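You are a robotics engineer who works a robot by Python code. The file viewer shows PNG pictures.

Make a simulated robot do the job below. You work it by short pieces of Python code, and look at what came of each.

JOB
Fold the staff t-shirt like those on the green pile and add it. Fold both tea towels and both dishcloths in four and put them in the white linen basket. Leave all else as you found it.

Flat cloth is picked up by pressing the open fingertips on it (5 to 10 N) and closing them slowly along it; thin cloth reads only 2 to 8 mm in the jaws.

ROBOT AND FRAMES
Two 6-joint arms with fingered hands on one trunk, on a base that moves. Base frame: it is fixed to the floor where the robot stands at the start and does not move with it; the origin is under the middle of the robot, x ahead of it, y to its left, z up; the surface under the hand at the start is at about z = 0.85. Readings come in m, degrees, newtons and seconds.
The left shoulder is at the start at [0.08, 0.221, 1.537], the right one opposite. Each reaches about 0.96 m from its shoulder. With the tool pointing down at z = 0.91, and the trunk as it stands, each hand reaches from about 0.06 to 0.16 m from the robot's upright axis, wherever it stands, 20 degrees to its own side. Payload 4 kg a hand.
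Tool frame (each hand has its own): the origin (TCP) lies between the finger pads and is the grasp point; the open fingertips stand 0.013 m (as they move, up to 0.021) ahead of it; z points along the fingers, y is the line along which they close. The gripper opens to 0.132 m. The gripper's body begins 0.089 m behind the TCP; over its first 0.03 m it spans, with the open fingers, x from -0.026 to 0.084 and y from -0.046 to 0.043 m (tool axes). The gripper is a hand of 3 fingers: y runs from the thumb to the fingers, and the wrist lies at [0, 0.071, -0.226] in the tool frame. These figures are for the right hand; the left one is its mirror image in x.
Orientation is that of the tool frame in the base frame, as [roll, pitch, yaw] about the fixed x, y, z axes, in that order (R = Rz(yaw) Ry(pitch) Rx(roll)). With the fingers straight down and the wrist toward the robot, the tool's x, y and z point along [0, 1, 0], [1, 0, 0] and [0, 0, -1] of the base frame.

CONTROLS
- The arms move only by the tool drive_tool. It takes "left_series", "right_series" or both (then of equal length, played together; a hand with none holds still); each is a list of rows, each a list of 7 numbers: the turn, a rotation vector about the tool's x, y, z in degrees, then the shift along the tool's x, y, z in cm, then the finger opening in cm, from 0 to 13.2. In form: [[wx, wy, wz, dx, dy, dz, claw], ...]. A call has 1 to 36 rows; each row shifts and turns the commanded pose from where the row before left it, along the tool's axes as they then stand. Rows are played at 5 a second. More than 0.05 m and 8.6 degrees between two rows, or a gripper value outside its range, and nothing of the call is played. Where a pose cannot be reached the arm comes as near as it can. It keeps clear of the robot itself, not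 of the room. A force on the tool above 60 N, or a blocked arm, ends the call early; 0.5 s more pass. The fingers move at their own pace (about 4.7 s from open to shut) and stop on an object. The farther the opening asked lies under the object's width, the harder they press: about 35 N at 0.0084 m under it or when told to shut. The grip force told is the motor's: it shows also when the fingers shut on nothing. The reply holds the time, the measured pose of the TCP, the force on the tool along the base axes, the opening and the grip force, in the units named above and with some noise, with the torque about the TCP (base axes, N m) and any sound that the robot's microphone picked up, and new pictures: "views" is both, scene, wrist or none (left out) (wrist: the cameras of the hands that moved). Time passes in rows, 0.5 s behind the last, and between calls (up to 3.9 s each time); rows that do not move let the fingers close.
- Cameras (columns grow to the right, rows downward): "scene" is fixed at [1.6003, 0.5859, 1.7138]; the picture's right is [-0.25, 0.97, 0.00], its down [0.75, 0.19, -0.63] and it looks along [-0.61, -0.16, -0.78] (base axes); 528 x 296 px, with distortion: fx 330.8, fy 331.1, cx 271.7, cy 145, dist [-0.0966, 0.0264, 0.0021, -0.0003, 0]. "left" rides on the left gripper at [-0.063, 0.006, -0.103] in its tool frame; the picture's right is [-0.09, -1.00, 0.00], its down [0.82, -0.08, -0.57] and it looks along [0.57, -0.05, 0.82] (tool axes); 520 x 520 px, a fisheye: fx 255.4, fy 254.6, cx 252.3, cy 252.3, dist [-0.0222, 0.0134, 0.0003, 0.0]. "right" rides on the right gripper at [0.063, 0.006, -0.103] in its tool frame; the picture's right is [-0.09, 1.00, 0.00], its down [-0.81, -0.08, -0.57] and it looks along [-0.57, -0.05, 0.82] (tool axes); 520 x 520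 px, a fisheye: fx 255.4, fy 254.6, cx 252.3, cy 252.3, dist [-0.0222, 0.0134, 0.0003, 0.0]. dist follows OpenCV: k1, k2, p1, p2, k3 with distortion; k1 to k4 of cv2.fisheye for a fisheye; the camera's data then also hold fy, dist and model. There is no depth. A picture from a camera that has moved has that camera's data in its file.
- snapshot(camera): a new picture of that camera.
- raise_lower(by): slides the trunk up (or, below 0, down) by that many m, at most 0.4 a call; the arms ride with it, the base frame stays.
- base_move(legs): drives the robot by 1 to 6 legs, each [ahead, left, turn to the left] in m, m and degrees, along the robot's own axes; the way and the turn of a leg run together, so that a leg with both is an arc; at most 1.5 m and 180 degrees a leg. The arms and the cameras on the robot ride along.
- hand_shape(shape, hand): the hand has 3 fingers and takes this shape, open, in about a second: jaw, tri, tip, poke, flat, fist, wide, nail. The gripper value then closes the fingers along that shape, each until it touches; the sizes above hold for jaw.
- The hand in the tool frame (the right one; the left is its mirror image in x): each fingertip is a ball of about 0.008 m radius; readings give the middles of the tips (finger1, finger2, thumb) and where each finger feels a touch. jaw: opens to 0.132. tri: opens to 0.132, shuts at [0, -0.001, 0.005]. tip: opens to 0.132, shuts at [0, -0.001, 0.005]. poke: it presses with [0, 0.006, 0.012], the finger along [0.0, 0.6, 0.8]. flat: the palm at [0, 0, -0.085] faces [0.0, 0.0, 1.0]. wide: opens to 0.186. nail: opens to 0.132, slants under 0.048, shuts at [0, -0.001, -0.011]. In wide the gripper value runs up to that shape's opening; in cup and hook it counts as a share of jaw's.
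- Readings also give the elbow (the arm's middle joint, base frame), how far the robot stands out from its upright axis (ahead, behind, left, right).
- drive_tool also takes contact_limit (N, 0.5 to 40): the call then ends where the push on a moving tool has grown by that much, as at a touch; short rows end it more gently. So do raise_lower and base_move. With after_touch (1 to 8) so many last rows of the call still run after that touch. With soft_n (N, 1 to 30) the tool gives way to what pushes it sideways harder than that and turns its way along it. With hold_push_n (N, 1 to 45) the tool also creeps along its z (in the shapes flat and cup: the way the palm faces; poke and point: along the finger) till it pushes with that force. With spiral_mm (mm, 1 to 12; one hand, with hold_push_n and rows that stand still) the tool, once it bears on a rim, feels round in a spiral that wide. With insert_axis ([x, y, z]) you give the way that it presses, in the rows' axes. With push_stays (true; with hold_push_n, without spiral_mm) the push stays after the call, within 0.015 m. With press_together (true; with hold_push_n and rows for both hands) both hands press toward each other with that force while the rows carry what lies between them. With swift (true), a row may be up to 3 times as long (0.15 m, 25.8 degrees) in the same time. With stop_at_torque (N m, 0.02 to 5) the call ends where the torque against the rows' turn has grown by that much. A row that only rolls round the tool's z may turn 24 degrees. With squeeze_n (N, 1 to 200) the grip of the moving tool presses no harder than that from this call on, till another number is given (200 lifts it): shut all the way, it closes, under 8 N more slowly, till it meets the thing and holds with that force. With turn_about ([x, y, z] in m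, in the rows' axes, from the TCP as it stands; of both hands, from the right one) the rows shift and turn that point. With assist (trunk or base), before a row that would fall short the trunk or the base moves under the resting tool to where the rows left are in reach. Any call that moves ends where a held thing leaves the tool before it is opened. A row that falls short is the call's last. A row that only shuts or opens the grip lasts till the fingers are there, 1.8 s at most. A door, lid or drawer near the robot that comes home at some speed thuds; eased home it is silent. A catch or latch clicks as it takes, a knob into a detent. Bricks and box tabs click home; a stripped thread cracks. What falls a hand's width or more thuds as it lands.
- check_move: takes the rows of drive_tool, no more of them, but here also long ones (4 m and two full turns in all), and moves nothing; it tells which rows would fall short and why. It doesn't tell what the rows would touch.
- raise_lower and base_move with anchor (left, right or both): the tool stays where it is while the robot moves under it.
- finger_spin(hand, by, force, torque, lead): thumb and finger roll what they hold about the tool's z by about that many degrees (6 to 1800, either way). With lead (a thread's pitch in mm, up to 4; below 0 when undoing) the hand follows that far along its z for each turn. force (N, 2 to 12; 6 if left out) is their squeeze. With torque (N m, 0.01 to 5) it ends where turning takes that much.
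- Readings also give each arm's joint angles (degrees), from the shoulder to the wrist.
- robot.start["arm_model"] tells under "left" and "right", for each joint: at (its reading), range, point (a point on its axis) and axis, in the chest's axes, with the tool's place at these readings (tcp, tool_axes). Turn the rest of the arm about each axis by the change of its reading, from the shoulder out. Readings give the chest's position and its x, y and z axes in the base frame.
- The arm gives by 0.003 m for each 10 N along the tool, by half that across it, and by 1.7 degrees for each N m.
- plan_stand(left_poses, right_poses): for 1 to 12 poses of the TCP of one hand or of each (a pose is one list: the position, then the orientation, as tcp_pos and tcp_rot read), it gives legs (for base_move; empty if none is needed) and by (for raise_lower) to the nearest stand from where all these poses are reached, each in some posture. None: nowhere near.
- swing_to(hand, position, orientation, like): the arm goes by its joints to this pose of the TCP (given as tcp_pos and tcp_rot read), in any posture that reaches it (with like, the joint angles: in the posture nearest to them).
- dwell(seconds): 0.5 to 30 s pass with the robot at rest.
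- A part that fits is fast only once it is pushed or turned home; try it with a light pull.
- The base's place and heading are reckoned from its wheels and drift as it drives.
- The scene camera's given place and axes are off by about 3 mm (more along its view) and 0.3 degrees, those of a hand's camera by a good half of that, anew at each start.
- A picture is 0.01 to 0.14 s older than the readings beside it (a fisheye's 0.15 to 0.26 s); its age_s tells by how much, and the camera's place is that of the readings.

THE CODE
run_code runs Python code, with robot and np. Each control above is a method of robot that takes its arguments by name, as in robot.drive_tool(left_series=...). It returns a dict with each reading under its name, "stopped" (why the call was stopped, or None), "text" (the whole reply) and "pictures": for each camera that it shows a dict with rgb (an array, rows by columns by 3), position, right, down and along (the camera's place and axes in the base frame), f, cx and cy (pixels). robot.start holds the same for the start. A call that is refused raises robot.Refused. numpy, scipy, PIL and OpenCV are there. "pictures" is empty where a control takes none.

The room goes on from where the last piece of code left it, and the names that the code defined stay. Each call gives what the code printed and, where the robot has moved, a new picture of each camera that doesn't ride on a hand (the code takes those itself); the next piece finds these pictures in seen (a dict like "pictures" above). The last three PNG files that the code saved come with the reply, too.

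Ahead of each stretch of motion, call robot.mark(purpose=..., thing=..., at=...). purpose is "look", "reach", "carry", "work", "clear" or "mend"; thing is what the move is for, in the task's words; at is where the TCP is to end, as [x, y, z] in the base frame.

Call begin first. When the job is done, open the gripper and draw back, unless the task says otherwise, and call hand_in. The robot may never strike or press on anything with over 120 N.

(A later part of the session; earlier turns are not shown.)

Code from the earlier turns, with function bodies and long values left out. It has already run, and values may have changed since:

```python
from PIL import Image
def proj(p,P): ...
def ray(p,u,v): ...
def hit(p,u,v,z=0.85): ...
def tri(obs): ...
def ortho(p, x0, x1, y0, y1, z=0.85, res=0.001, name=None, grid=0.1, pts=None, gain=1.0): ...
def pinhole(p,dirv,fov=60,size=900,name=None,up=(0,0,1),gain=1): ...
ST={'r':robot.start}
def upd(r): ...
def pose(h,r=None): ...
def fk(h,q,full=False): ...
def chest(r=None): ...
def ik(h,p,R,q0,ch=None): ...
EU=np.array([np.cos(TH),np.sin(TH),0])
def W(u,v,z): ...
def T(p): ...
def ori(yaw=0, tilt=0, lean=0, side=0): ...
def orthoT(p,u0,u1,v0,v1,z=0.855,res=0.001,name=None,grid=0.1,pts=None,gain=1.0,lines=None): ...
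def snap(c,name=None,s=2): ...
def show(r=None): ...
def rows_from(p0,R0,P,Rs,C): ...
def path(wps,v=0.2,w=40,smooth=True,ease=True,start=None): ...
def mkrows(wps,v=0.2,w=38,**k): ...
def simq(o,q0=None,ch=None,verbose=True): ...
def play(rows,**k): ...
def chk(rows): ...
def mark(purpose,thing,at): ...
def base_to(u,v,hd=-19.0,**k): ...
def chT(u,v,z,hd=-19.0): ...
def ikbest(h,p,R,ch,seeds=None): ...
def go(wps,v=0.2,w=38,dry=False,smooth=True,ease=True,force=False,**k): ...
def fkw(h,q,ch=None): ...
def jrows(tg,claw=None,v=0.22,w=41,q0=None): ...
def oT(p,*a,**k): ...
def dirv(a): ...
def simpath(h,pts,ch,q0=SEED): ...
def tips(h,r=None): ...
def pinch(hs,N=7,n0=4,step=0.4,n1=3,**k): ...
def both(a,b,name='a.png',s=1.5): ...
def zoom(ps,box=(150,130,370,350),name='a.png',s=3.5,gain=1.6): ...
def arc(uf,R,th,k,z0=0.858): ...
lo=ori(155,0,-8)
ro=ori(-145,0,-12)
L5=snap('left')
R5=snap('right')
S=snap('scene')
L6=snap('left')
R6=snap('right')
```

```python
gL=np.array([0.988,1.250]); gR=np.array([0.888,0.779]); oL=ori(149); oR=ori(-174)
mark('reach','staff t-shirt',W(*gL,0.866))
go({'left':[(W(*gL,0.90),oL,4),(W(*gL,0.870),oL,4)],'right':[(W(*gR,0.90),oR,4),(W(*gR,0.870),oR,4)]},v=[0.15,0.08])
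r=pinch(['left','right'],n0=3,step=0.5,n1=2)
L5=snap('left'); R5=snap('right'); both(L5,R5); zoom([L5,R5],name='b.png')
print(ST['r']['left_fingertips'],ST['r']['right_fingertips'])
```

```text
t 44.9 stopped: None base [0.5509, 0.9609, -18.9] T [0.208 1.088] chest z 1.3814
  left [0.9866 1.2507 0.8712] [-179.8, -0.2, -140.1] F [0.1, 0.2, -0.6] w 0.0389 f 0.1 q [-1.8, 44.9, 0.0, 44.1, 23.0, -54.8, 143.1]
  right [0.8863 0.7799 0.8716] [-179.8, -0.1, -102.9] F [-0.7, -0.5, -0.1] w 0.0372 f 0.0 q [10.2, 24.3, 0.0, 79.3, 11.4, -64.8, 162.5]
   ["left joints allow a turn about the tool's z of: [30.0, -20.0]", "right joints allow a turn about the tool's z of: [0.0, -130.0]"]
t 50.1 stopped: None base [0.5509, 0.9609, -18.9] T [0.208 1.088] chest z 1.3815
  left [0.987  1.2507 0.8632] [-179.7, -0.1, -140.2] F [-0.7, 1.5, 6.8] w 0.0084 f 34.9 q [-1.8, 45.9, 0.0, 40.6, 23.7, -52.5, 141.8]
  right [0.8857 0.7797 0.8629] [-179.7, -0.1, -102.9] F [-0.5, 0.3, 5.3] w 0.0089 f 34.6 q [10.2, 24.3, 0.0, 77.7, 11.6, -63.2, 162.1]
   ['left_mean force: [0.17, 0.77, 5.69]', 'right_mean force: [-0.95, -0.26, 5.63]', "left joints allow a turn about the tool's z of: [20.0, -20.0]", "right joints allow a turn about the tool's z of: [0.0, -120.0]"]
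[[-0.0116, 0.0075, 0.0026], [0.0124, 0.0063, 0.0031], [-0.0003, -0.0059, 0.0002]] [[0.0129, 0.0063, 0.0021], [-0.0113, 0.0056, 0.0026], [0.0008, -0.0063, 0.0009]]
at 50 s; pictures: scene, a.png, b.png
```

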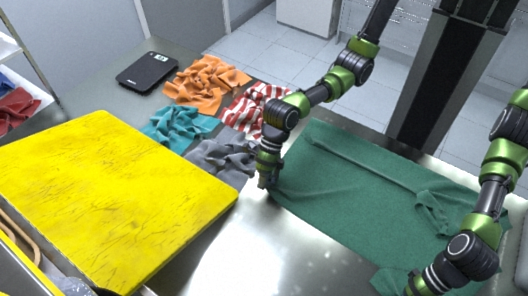

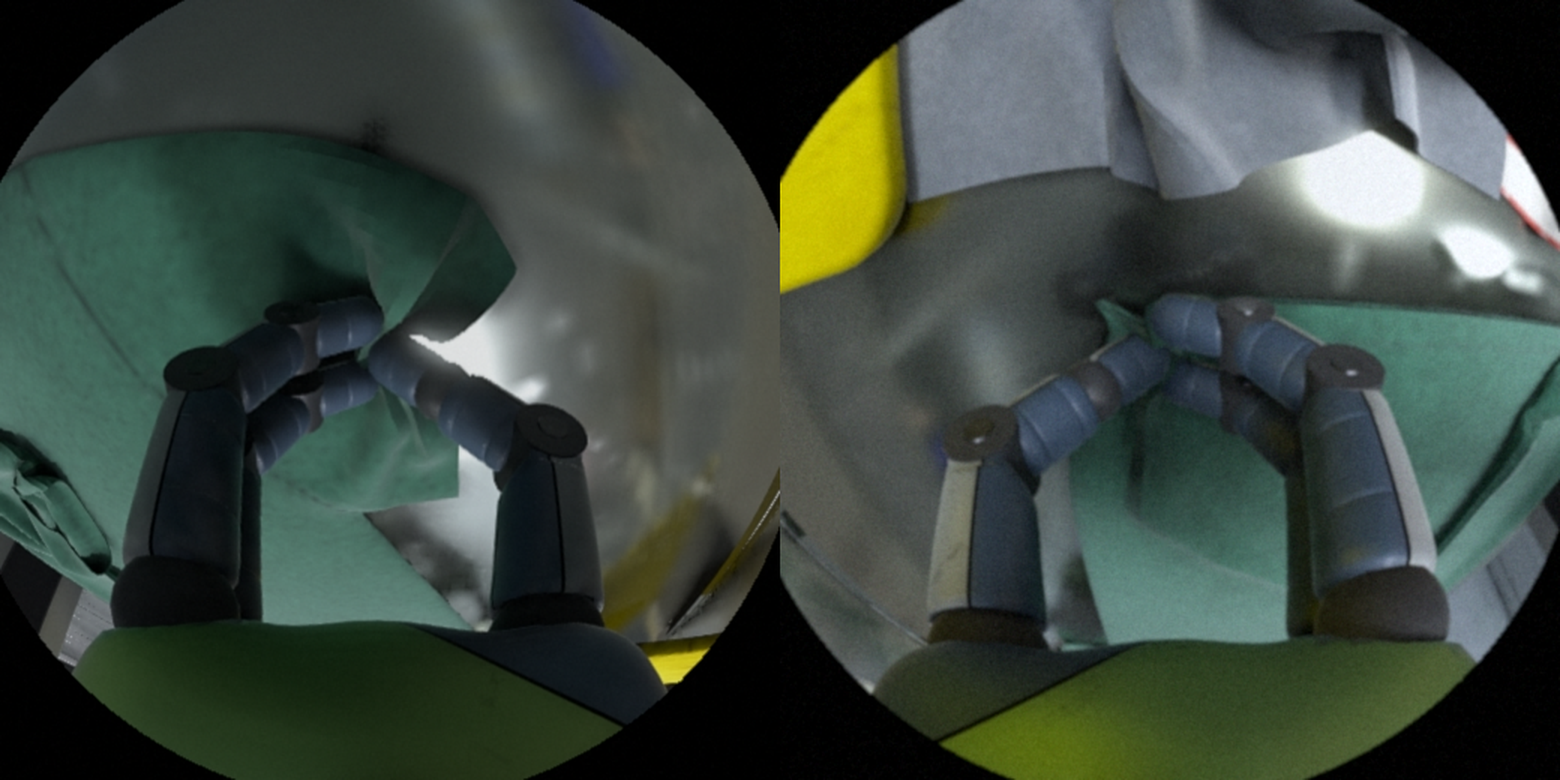

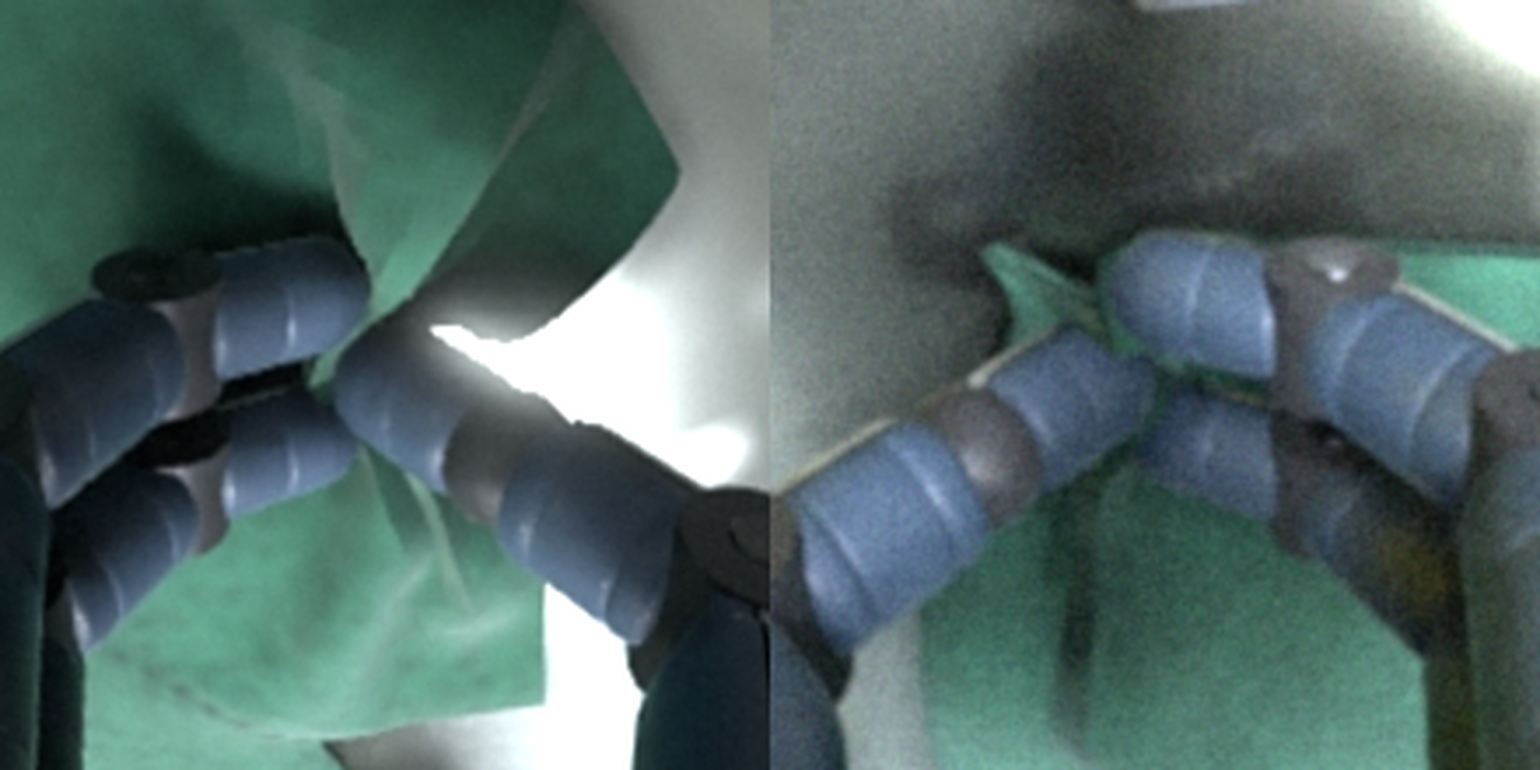

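```python
uf=0.806; RLn=0.182; RRn=0.082
Lw=[];Rw=[]
for th,k,tl in [(12,0.99,0),(40,0.97,3),(70,0.96,8),(100,0.94,15),(130,0.93,22),(155,0.95,28)]:
    u,z=arc(uf,RLn,180-th,k); Lw.append((W(u,1.250,z+0.004),ori(149,0,tl),0))
    u,z=arc(uf,RRn,180-th,0.98); Rw.append((W(u,0.779,z+0.006),ori(-172,0,tl),0))
Lw.append((W(0.625,1.250,0.897),ori(149,0,30))); Rw.append((W(0.724,0.779,0.882),ori(-170,0,30)))
mark('work','staff t-shirt',Lw[-1][0])
go({'left':Lw,'right':Rw},v=0.15)
S=snap('scene'); orthoT(S,0.4,1.1,0.65,1.55,res=0.0007,grid=0.05,name='a.png')
L5=snap('left'); R5=snap('right'); both(L5,R5,'b.png')
```

```text
t 54.6 stopped: None base [0.5509, 0.9609, -18.9] T [0.208 1.088] chest z 1.3814
  left [0.6239 1.249  0.8938] [-153.8, 15.1, -136.4] F [2.3, 0.7, -2.1] w 0.0077 f 35.3 q [-7.9, -33.1, 0.0, 131.6, 21.8, -33.9, 140.1]
  right [0.7239 0.7798 0.8797] [-150.6, -4.7, -100.5] F [0.3, 1.2, -0.2] w 0.0084 f 34.6 q [20.8, -15.4, 0.0, 117.0, 40.3, -41.9, 132.4]
   ["left joints allow a turn about the tool's z of: [110.0, 0.0]", "right joints allow a turn about the tool's z of: [20.0, -110.0]"]
at 55 s; pictures: scene, a.png, b.png
```

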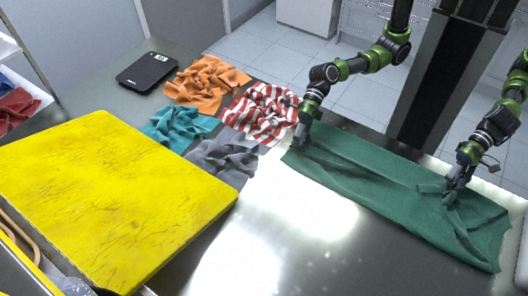

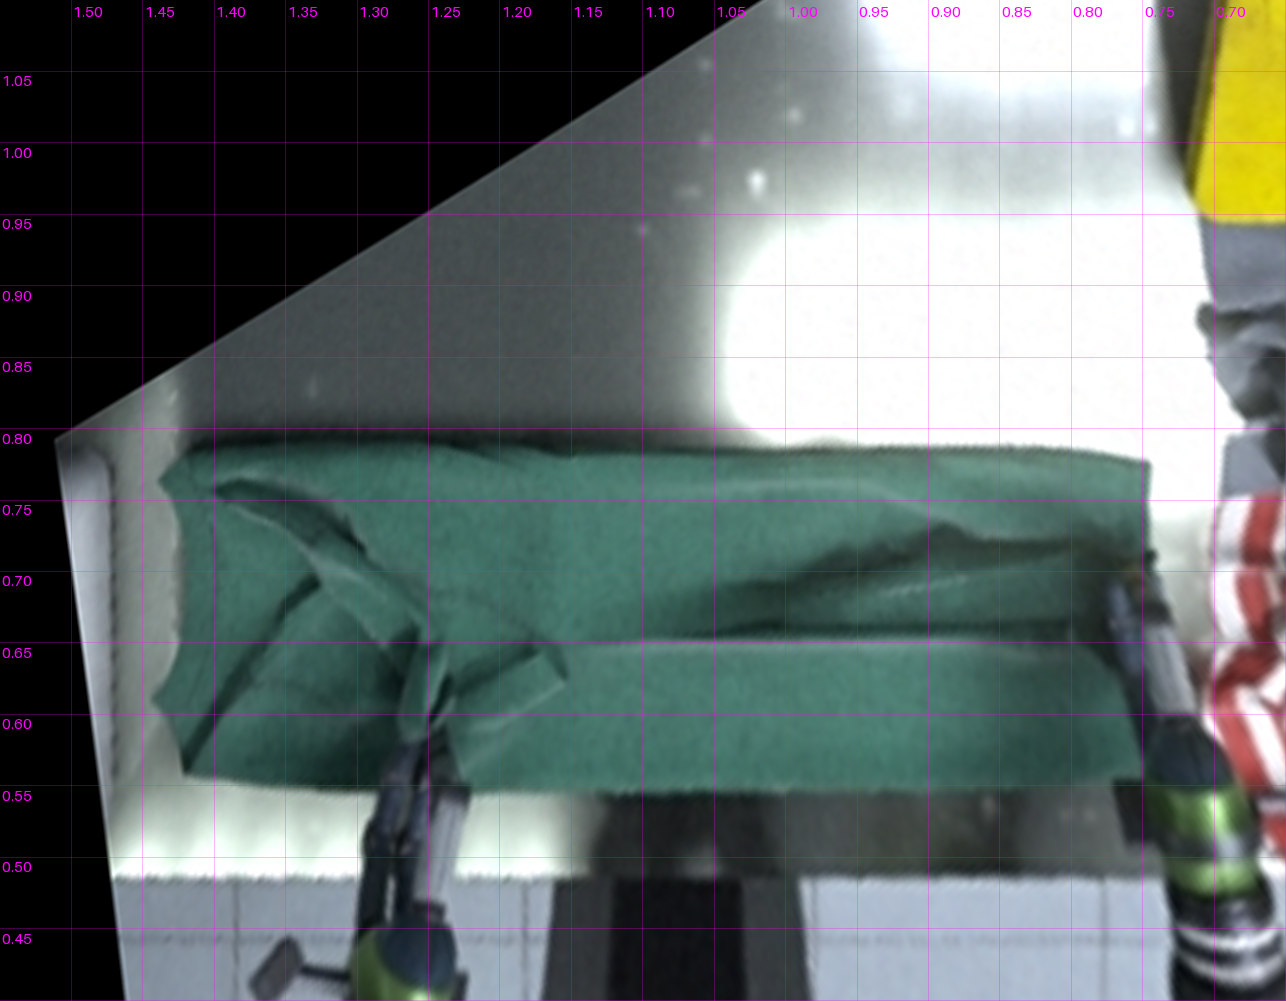

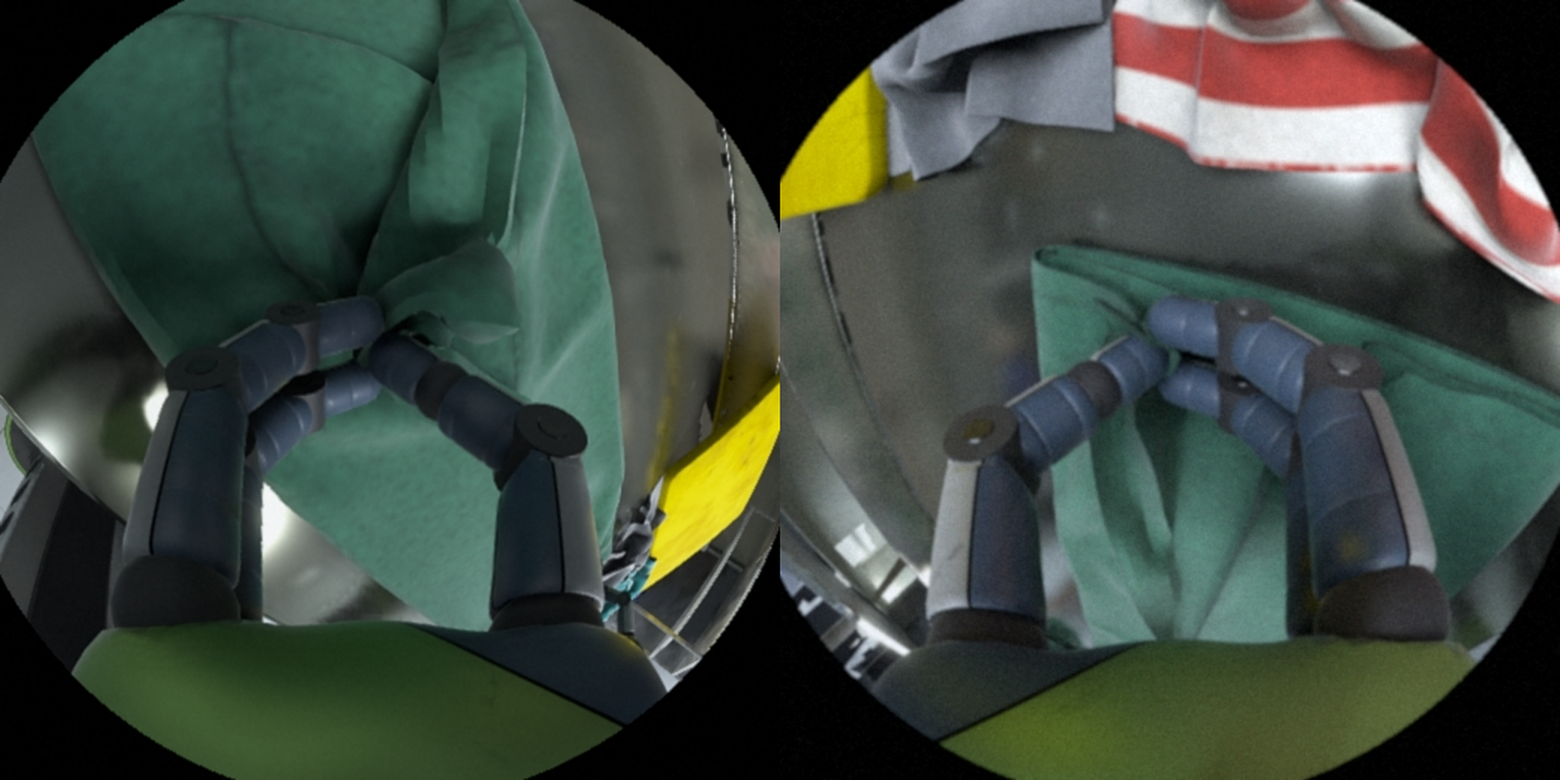

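```python
mark('work','staff t-shirt',W(0.661,1.25,0.897))
go({'left':[(W(0.675,1.25,0.945),ori(149,0,26),0),(W(0.745,1.25,0.985),ori(149,0,22),0),(W(0.69,1.25,0.935),ori(149,0,28),0),(W(0.661,1.25,0.897),ori(149,0,32),0)],
    'right':[(W(0.765,0.779,0.905),ori(-170,0,26),0),(W(0.815,0.779,0.915),ori(-170,0,22),0),(W(0.785,0.779,0.90),ori(-170,0,28),0),(W(0.767,0.779,0.884),ori(-170,0,32),0)]},v=0.12)
S=snap('scene'); orthoT(S,0.4,1.0,0.65,1.55,res=0.0007,grid=0.05,name='a.png')
L5=snap('left'); R5=snap('right'); both(L5,R5,'b.png')
```

```text
t 57.9 stopped: None base [0.5509, 0.9609, -18.9] T [0.208 1.088] chest z 1.3814
  left [0.6609 1.2499 0.8964] [-152.2, 15.9, -136.0] F [1.9, 0.2, -2.5] w 0.0077 f 34.9 q [-6.4, -27.8, 0.0, 128.3, 23.9, -34.6, 137.7]
  right [0.767  0.7786 0.8841] [-148.3, -5.6, -100.3] F [0.1, 1.4, -0.7] w 0.0084 f 35.2 q [18.6, -10.1, 0.0, 111.9, 40.3, -39.1, 132.3]
   ["left joints allow a turn about the tool's z of: [110.0, -10.0]", "right joints allow a turn about the tool's z of: [20.0, -120.0]"]
at 58 s; pictures: scene, a.png, b.png
```

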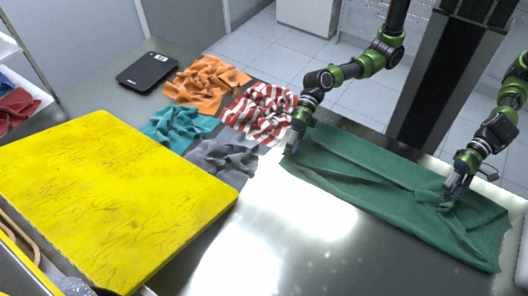

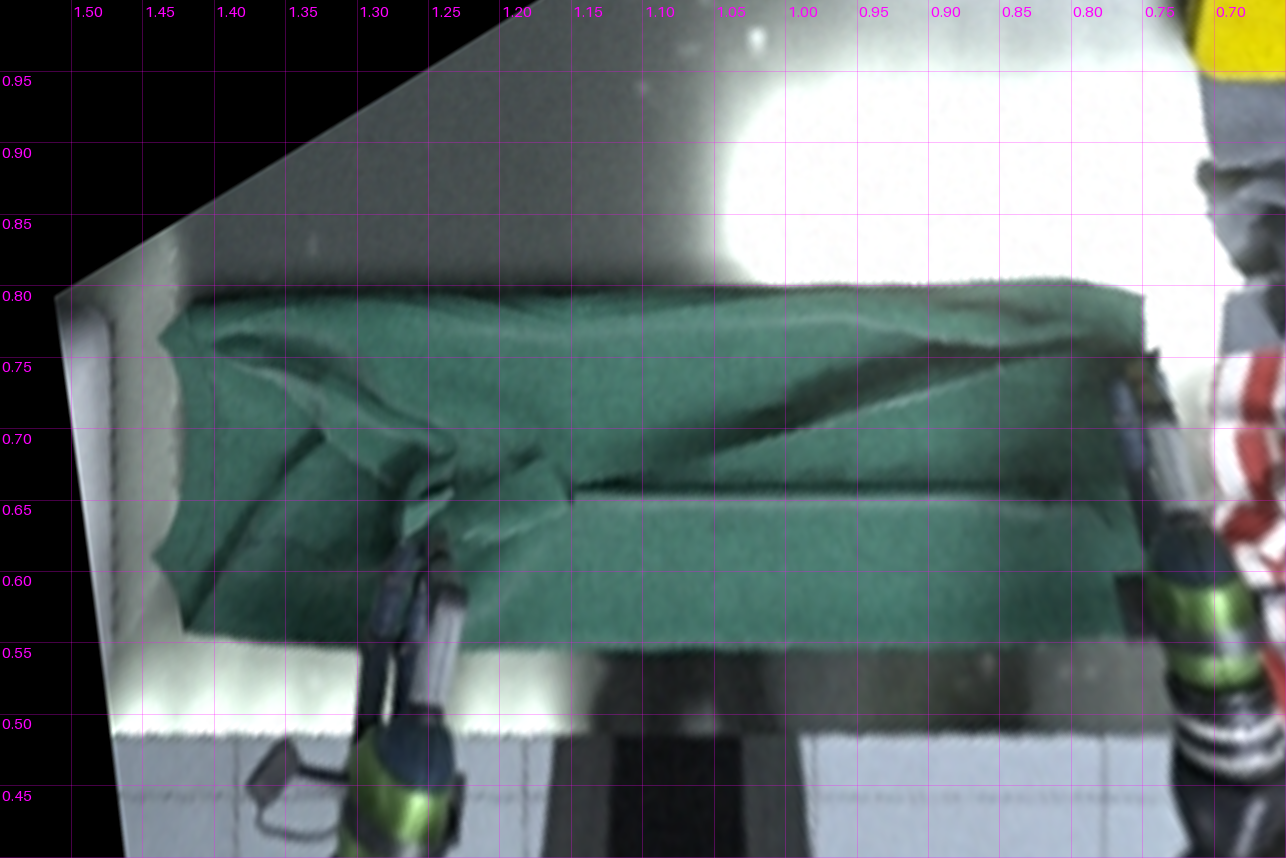

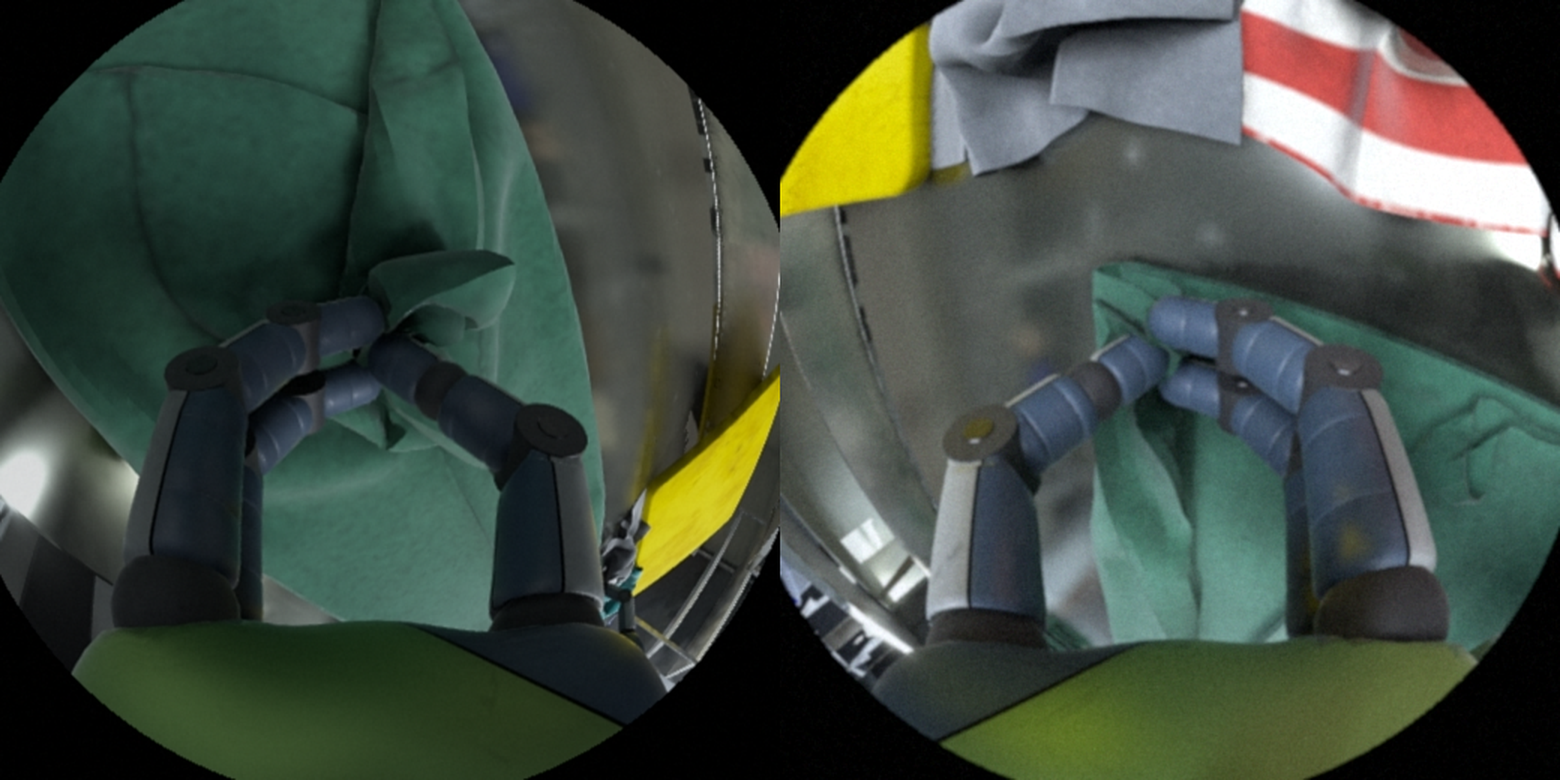

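```python
mark('clear','staff t-shirt',W(0.59,1.25,0.98))
go({'left':[(W(0.655,1.25,0.897),ori(149,0,26),0.8),(W(0.638,1.25,0.897),ori(149,0,16),2.4),(W(0.612,1.255,0.895),ori(149,0,8),3.6),(W(0.575,1.26,0.895),ori(149,0,0),4.0)],
    'right':[(W(0.760,0.779,0.884),ori(-170,0,26),0.8),(W(0.742,0.779,0.883),ori(-170,0,16),2.4),(W(0.712,0.779,0.880),ori(-170,0,8),3.6),(W(0.665,0.779,0.880),ori(-170,0,0),4.0)]},v=0.05,w=22)
go({'left':[(W(0.575,1.26,0.97),ori(149))],'right':[(W(0.665,0.79,0.98),ori(-165))]},v=0.15)
S=snap('scene'); orthoT(S,0.4,1.0,0.65,1.55,res=0.0007,grid=0.05,name='a.png')
L5=snap('left'); R5=snap('right'); both(L5,R5,'b.png')
```

```text
t 61.2 stopped: None base [0.5509, 0.9609, -18.9] T [0.208 1.088] chest z 1.3814
  left [0.5749 1.2603 0.8945] [-179.6, 0.0, -140.1] F [0.8, 0.4, -0.3] w 0.0382 f 0.2 q [-2.7, -22.1, 0.0, 135.4, 18.4, -77.1, 153.4]
  right [0.6657 0.7786 0.8803] [179.9, 0.2, -99.1] F [-0.6, 0.1, -0.5] w 0.0389 f 0.0 q [18.2, -6.7, 0.0, 120.3, 18.1, -77.7, 153.9]
   ["left joints allow a turn about the tool's z of: [60.0, -10.0]", "right joints allow a turn about the tool's z of: [10.0, -70.0]"]
t 62.9 stopped: None base [0.5509, 0.9609, -18.9] T [0.208 1.088] chest z 1.3814
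  left [0.575  1.2603 0.97  ] [179.8, -0.1, -140.1] F [0.5, 0.2, -0.8] w 0.0382 f 0.0 q [-2.8, -15.6, 0.0, 144.7, 17.8, -92.6, 158.5]
  right [0.6652 0.7905 0.9799] [180.0, -0.2, -93.9] F [-1.1, 0.0, -0.3] w 0.0389 f 0.0 q [17.0, 0.3, 0.0, 131.5, 20.0, -95.9, 156.4]
   ["left joints allow a turn about the tool's z of: [40.0, -10.0]", "right joints allow a turn about the tool's z of: [10.0, -40.0]"]
at 63 s; pictures: scene, a.png, b.png
```

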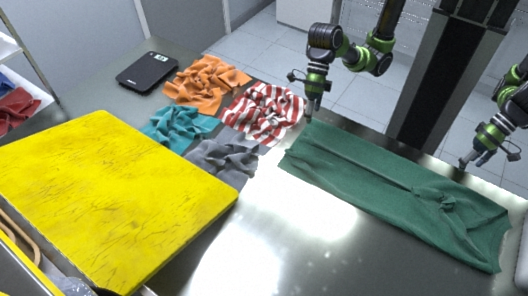

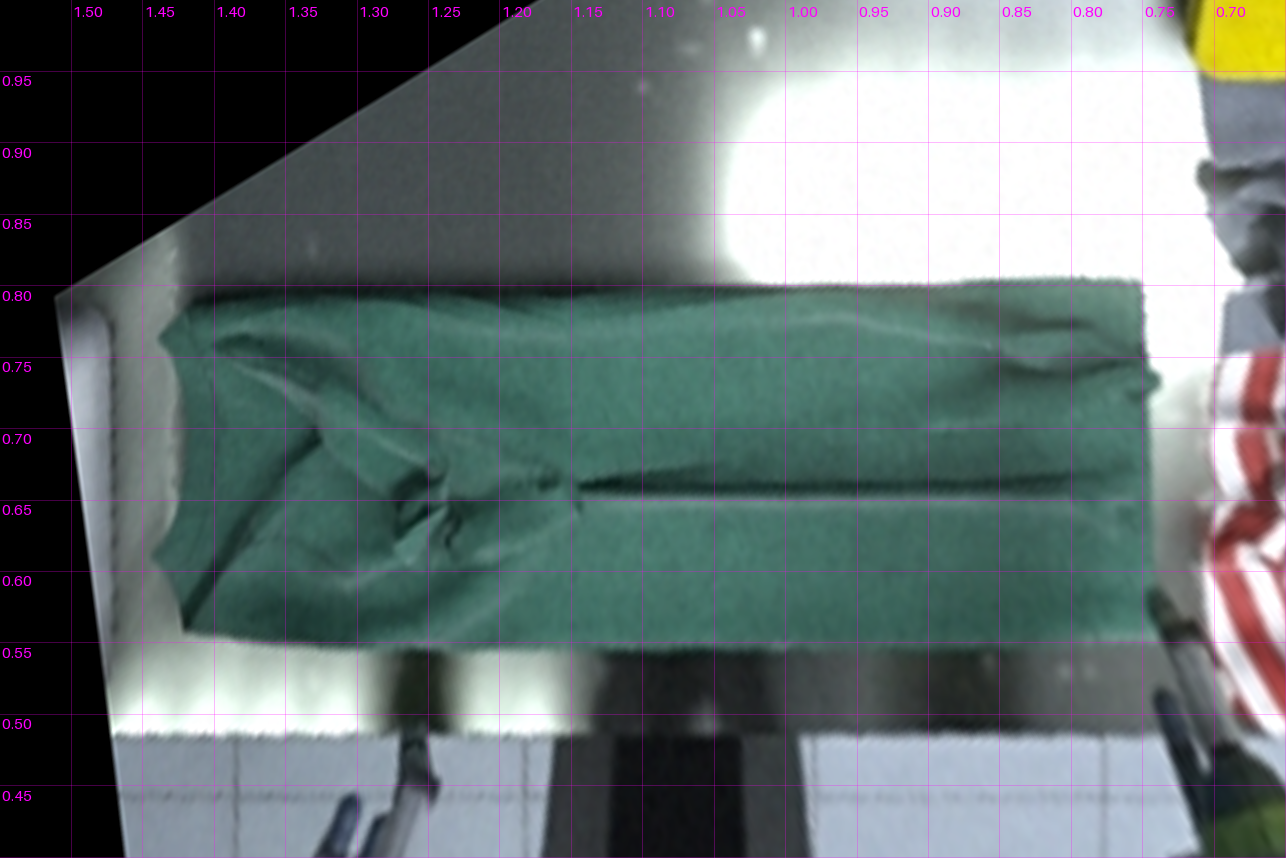

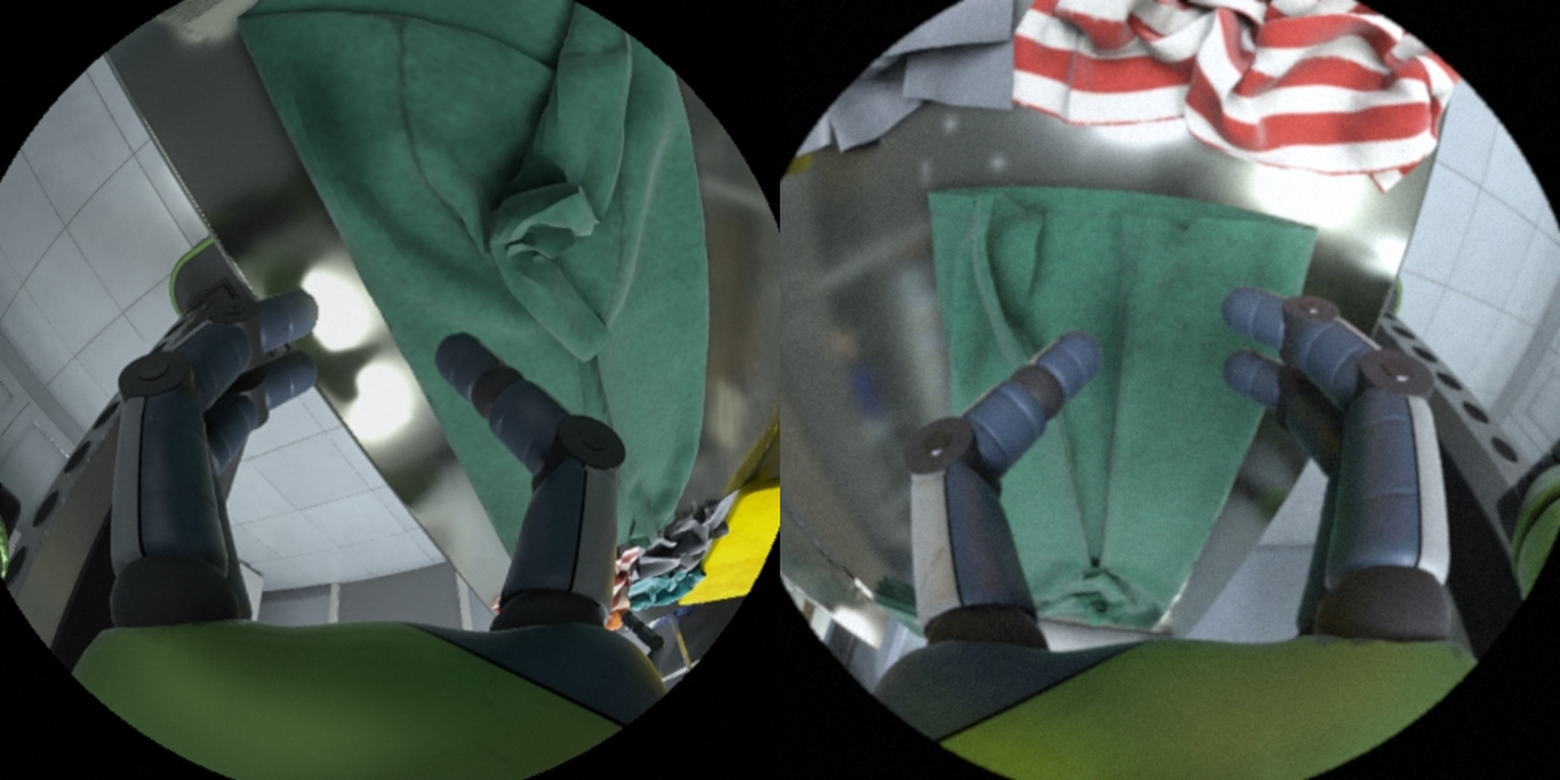

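```python
va=pinhole(R5,W(0.68,1.25,0.87)-R5['position'],fov=30,size=700,gain=1.7)
vb=pinhole(L5,W(0.67,1.25,0.87)-L5['position'],fov=60,size=700,gain=1.7,up=EU)
Image.fromarray(np.hstack([va['rgb'],vb['rgb']])).save('a.png')
vc=pinhole(S,W(0.66,1.25,0.87)-S['position'],fov=16,size=800,gain=1.5,name='b.png')
Image.fromarray(np.hstack([oT(L5,0.5,0.87,1.05,1.45,z=z,res=0.0006,grid=0.05,gain=1.5) for z in (0.865,0.885)])).save('c.png')
```

```text
at 63 s; pictures: a.png, b.png, c.png
```

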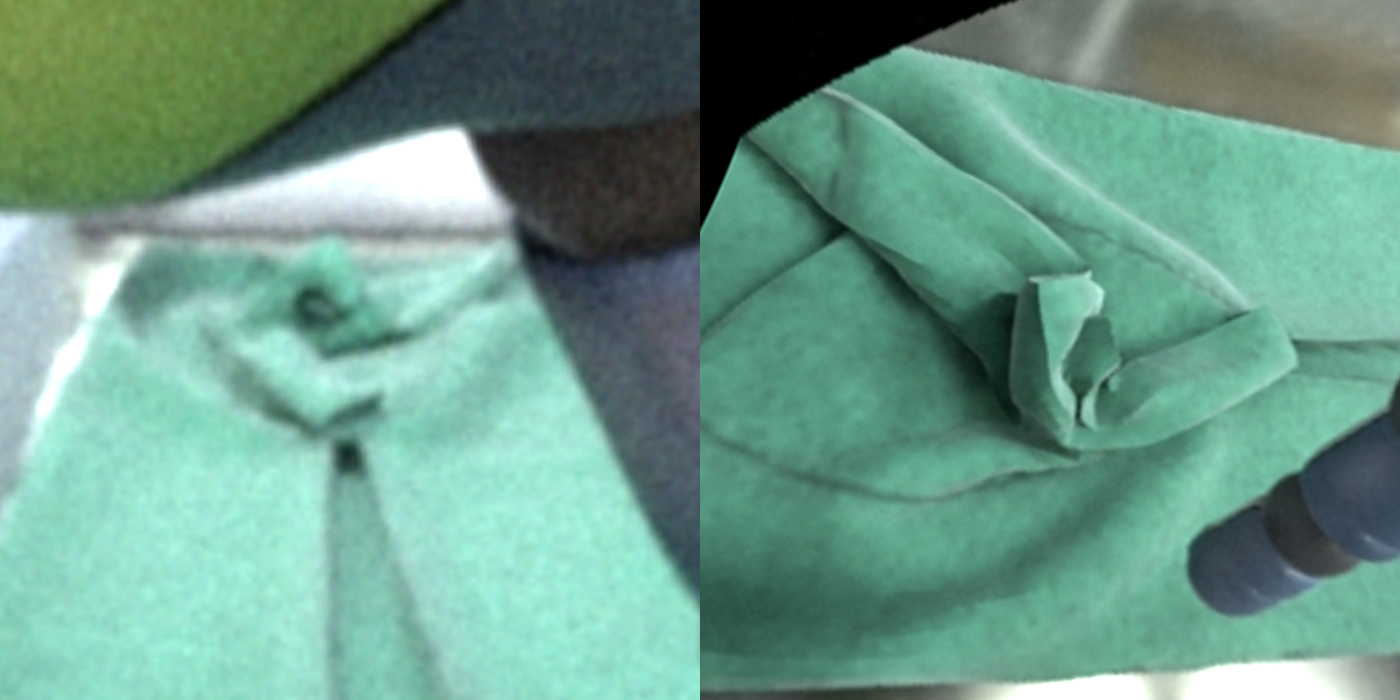

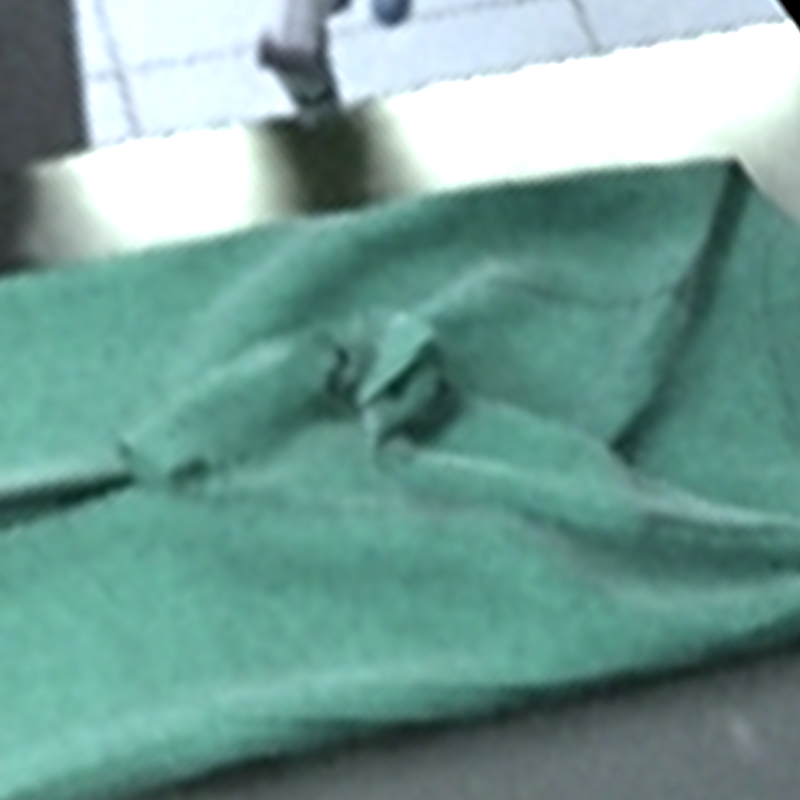

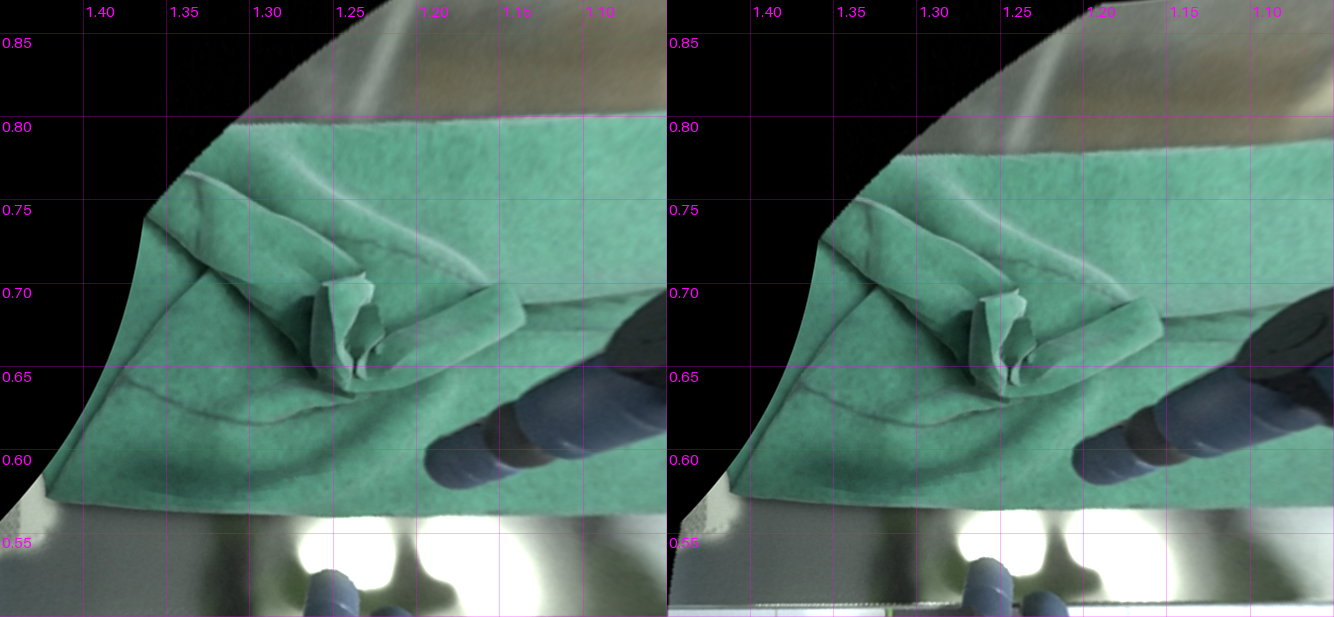

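```python
OFF=np.array([0.016,0.009])
def shifted(p,off):
    q=dict(p); q['position']=p['position']+W(off[0],off[1],0); return q
vcs=shifted(vc,OFF)
for nm,obs in [('peak',[(va,335,240),(vb,335,280),(vcs,405,315)]),('peak2',[(va,335,240),(vb,390,272),(vcs,405,315)]),('low corner',[(va,322,432),(vb,597,360),(vcs,122,440)]),('low corner2',[(va,380,395),(vb,570,308),(vcs,175,478)]),('pinch',[(vb,365,445),(vcs,335,335),(va,225,325)]),('shoulder',[(vb,145,232),(vcs,620,445)])]:
    X,e=tri(obs); print(nm,np.round(T(X),3),e)
```

```text
peak [0.674 1.266 0.915] [array([ 1.4, -0.5]), array([12.5,  7.9]), array([10.9,  1.6])]
peak2 [0.676 1.257 0.92 ] [array([ 5.7, -5.7]), array([-10.9,   7.3]), array([-9.3,  1.1])]
low corner [0.672 1.15  0.879] [array([ 8. , -0.4]), array([-5.9,  2.4]), array([-5.9, -6. ])]
low corner2 [0.693 1.165 0.884] [array([9. , 6.8]), array([-8.9, -3.8]), array([ -8.1, -15.8])]
pinch [0.633 1.245 0.877] [array([4. , 2.2]), array([  3.4, -21.8]), array([15.8, 14. ])]
shoulder [0.712 1.331 0.861] [array([-14.4,  -5.6]), array([-13.6,   1.8])]
at 63 s; pictures: none, as the robot has not moved
```

```python
mark('mend','staff t-shirt',W(0.60,1.275,0.885))
o1=ori(160,0,10)
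go({'left':[(W(0.70,1.26,0.962),o1,1.6),(W(0.735,1.26,0.925),o1,1.5),(W(0.715,1.26,0.907),o1,1.5),(W(0.655,1.263,0.899),ori(160,0,5),1.5),(W(0.615,1.27,0.884),ori(160),1.5),(W(0.585,1.275,0.882),ori(158),1.5),(W(0.575,1.27,0.96),ori(150),3.5)]},v=[0.18,0.12,0.08,0.06,0.05,0.05,0.12])
S=snap('scene'); L5=snap('left'); R5=snap('right')
va=pinhole(R5,W(0.68,1.25,0.87)-R5['position'],fov=30,size=700,gain=1.7)
vb=pinhole(L5,W(0.67,1.25,0.87)-L5['position'],fov=60,size=700,gain=1.7,up=EU)
Image.fromarray(np.hstack([va['rgb'],vb['rgb']])).save('a.png')
orthoT(S,0.4,1.0,0.65,1.55,res=0.0007,grid=0.05,name='b.png');
```

```text
t 68.2 stopped: None base [0.5509, 0.9609, -18.9] T [0.208 1.088] chest z 1.3814
  left [0.5754 1.2699 0.9608] [-179.7, 0.0, -139.0] F [0.4, 0.5, -0.9] w 0.0334 f 0.1 q [-0.6, -17.1, 0.0, 143.9, 18.5, -90.3, 156.8]
  right [0.6648 0.7906 0.9797] [180.0, -0.1, -93.9] F [-1.0, 0.2, 0.4] w 0.0389 f 0.2 q [17.0, 0.2, 0.0, 131.5, 20.0, -95.9, 156.4]
   ["left joints allow a turn about the tool's z of: [40.0, -10.0]"]
at 68 s; pictures: scene, a.png, b.png
```

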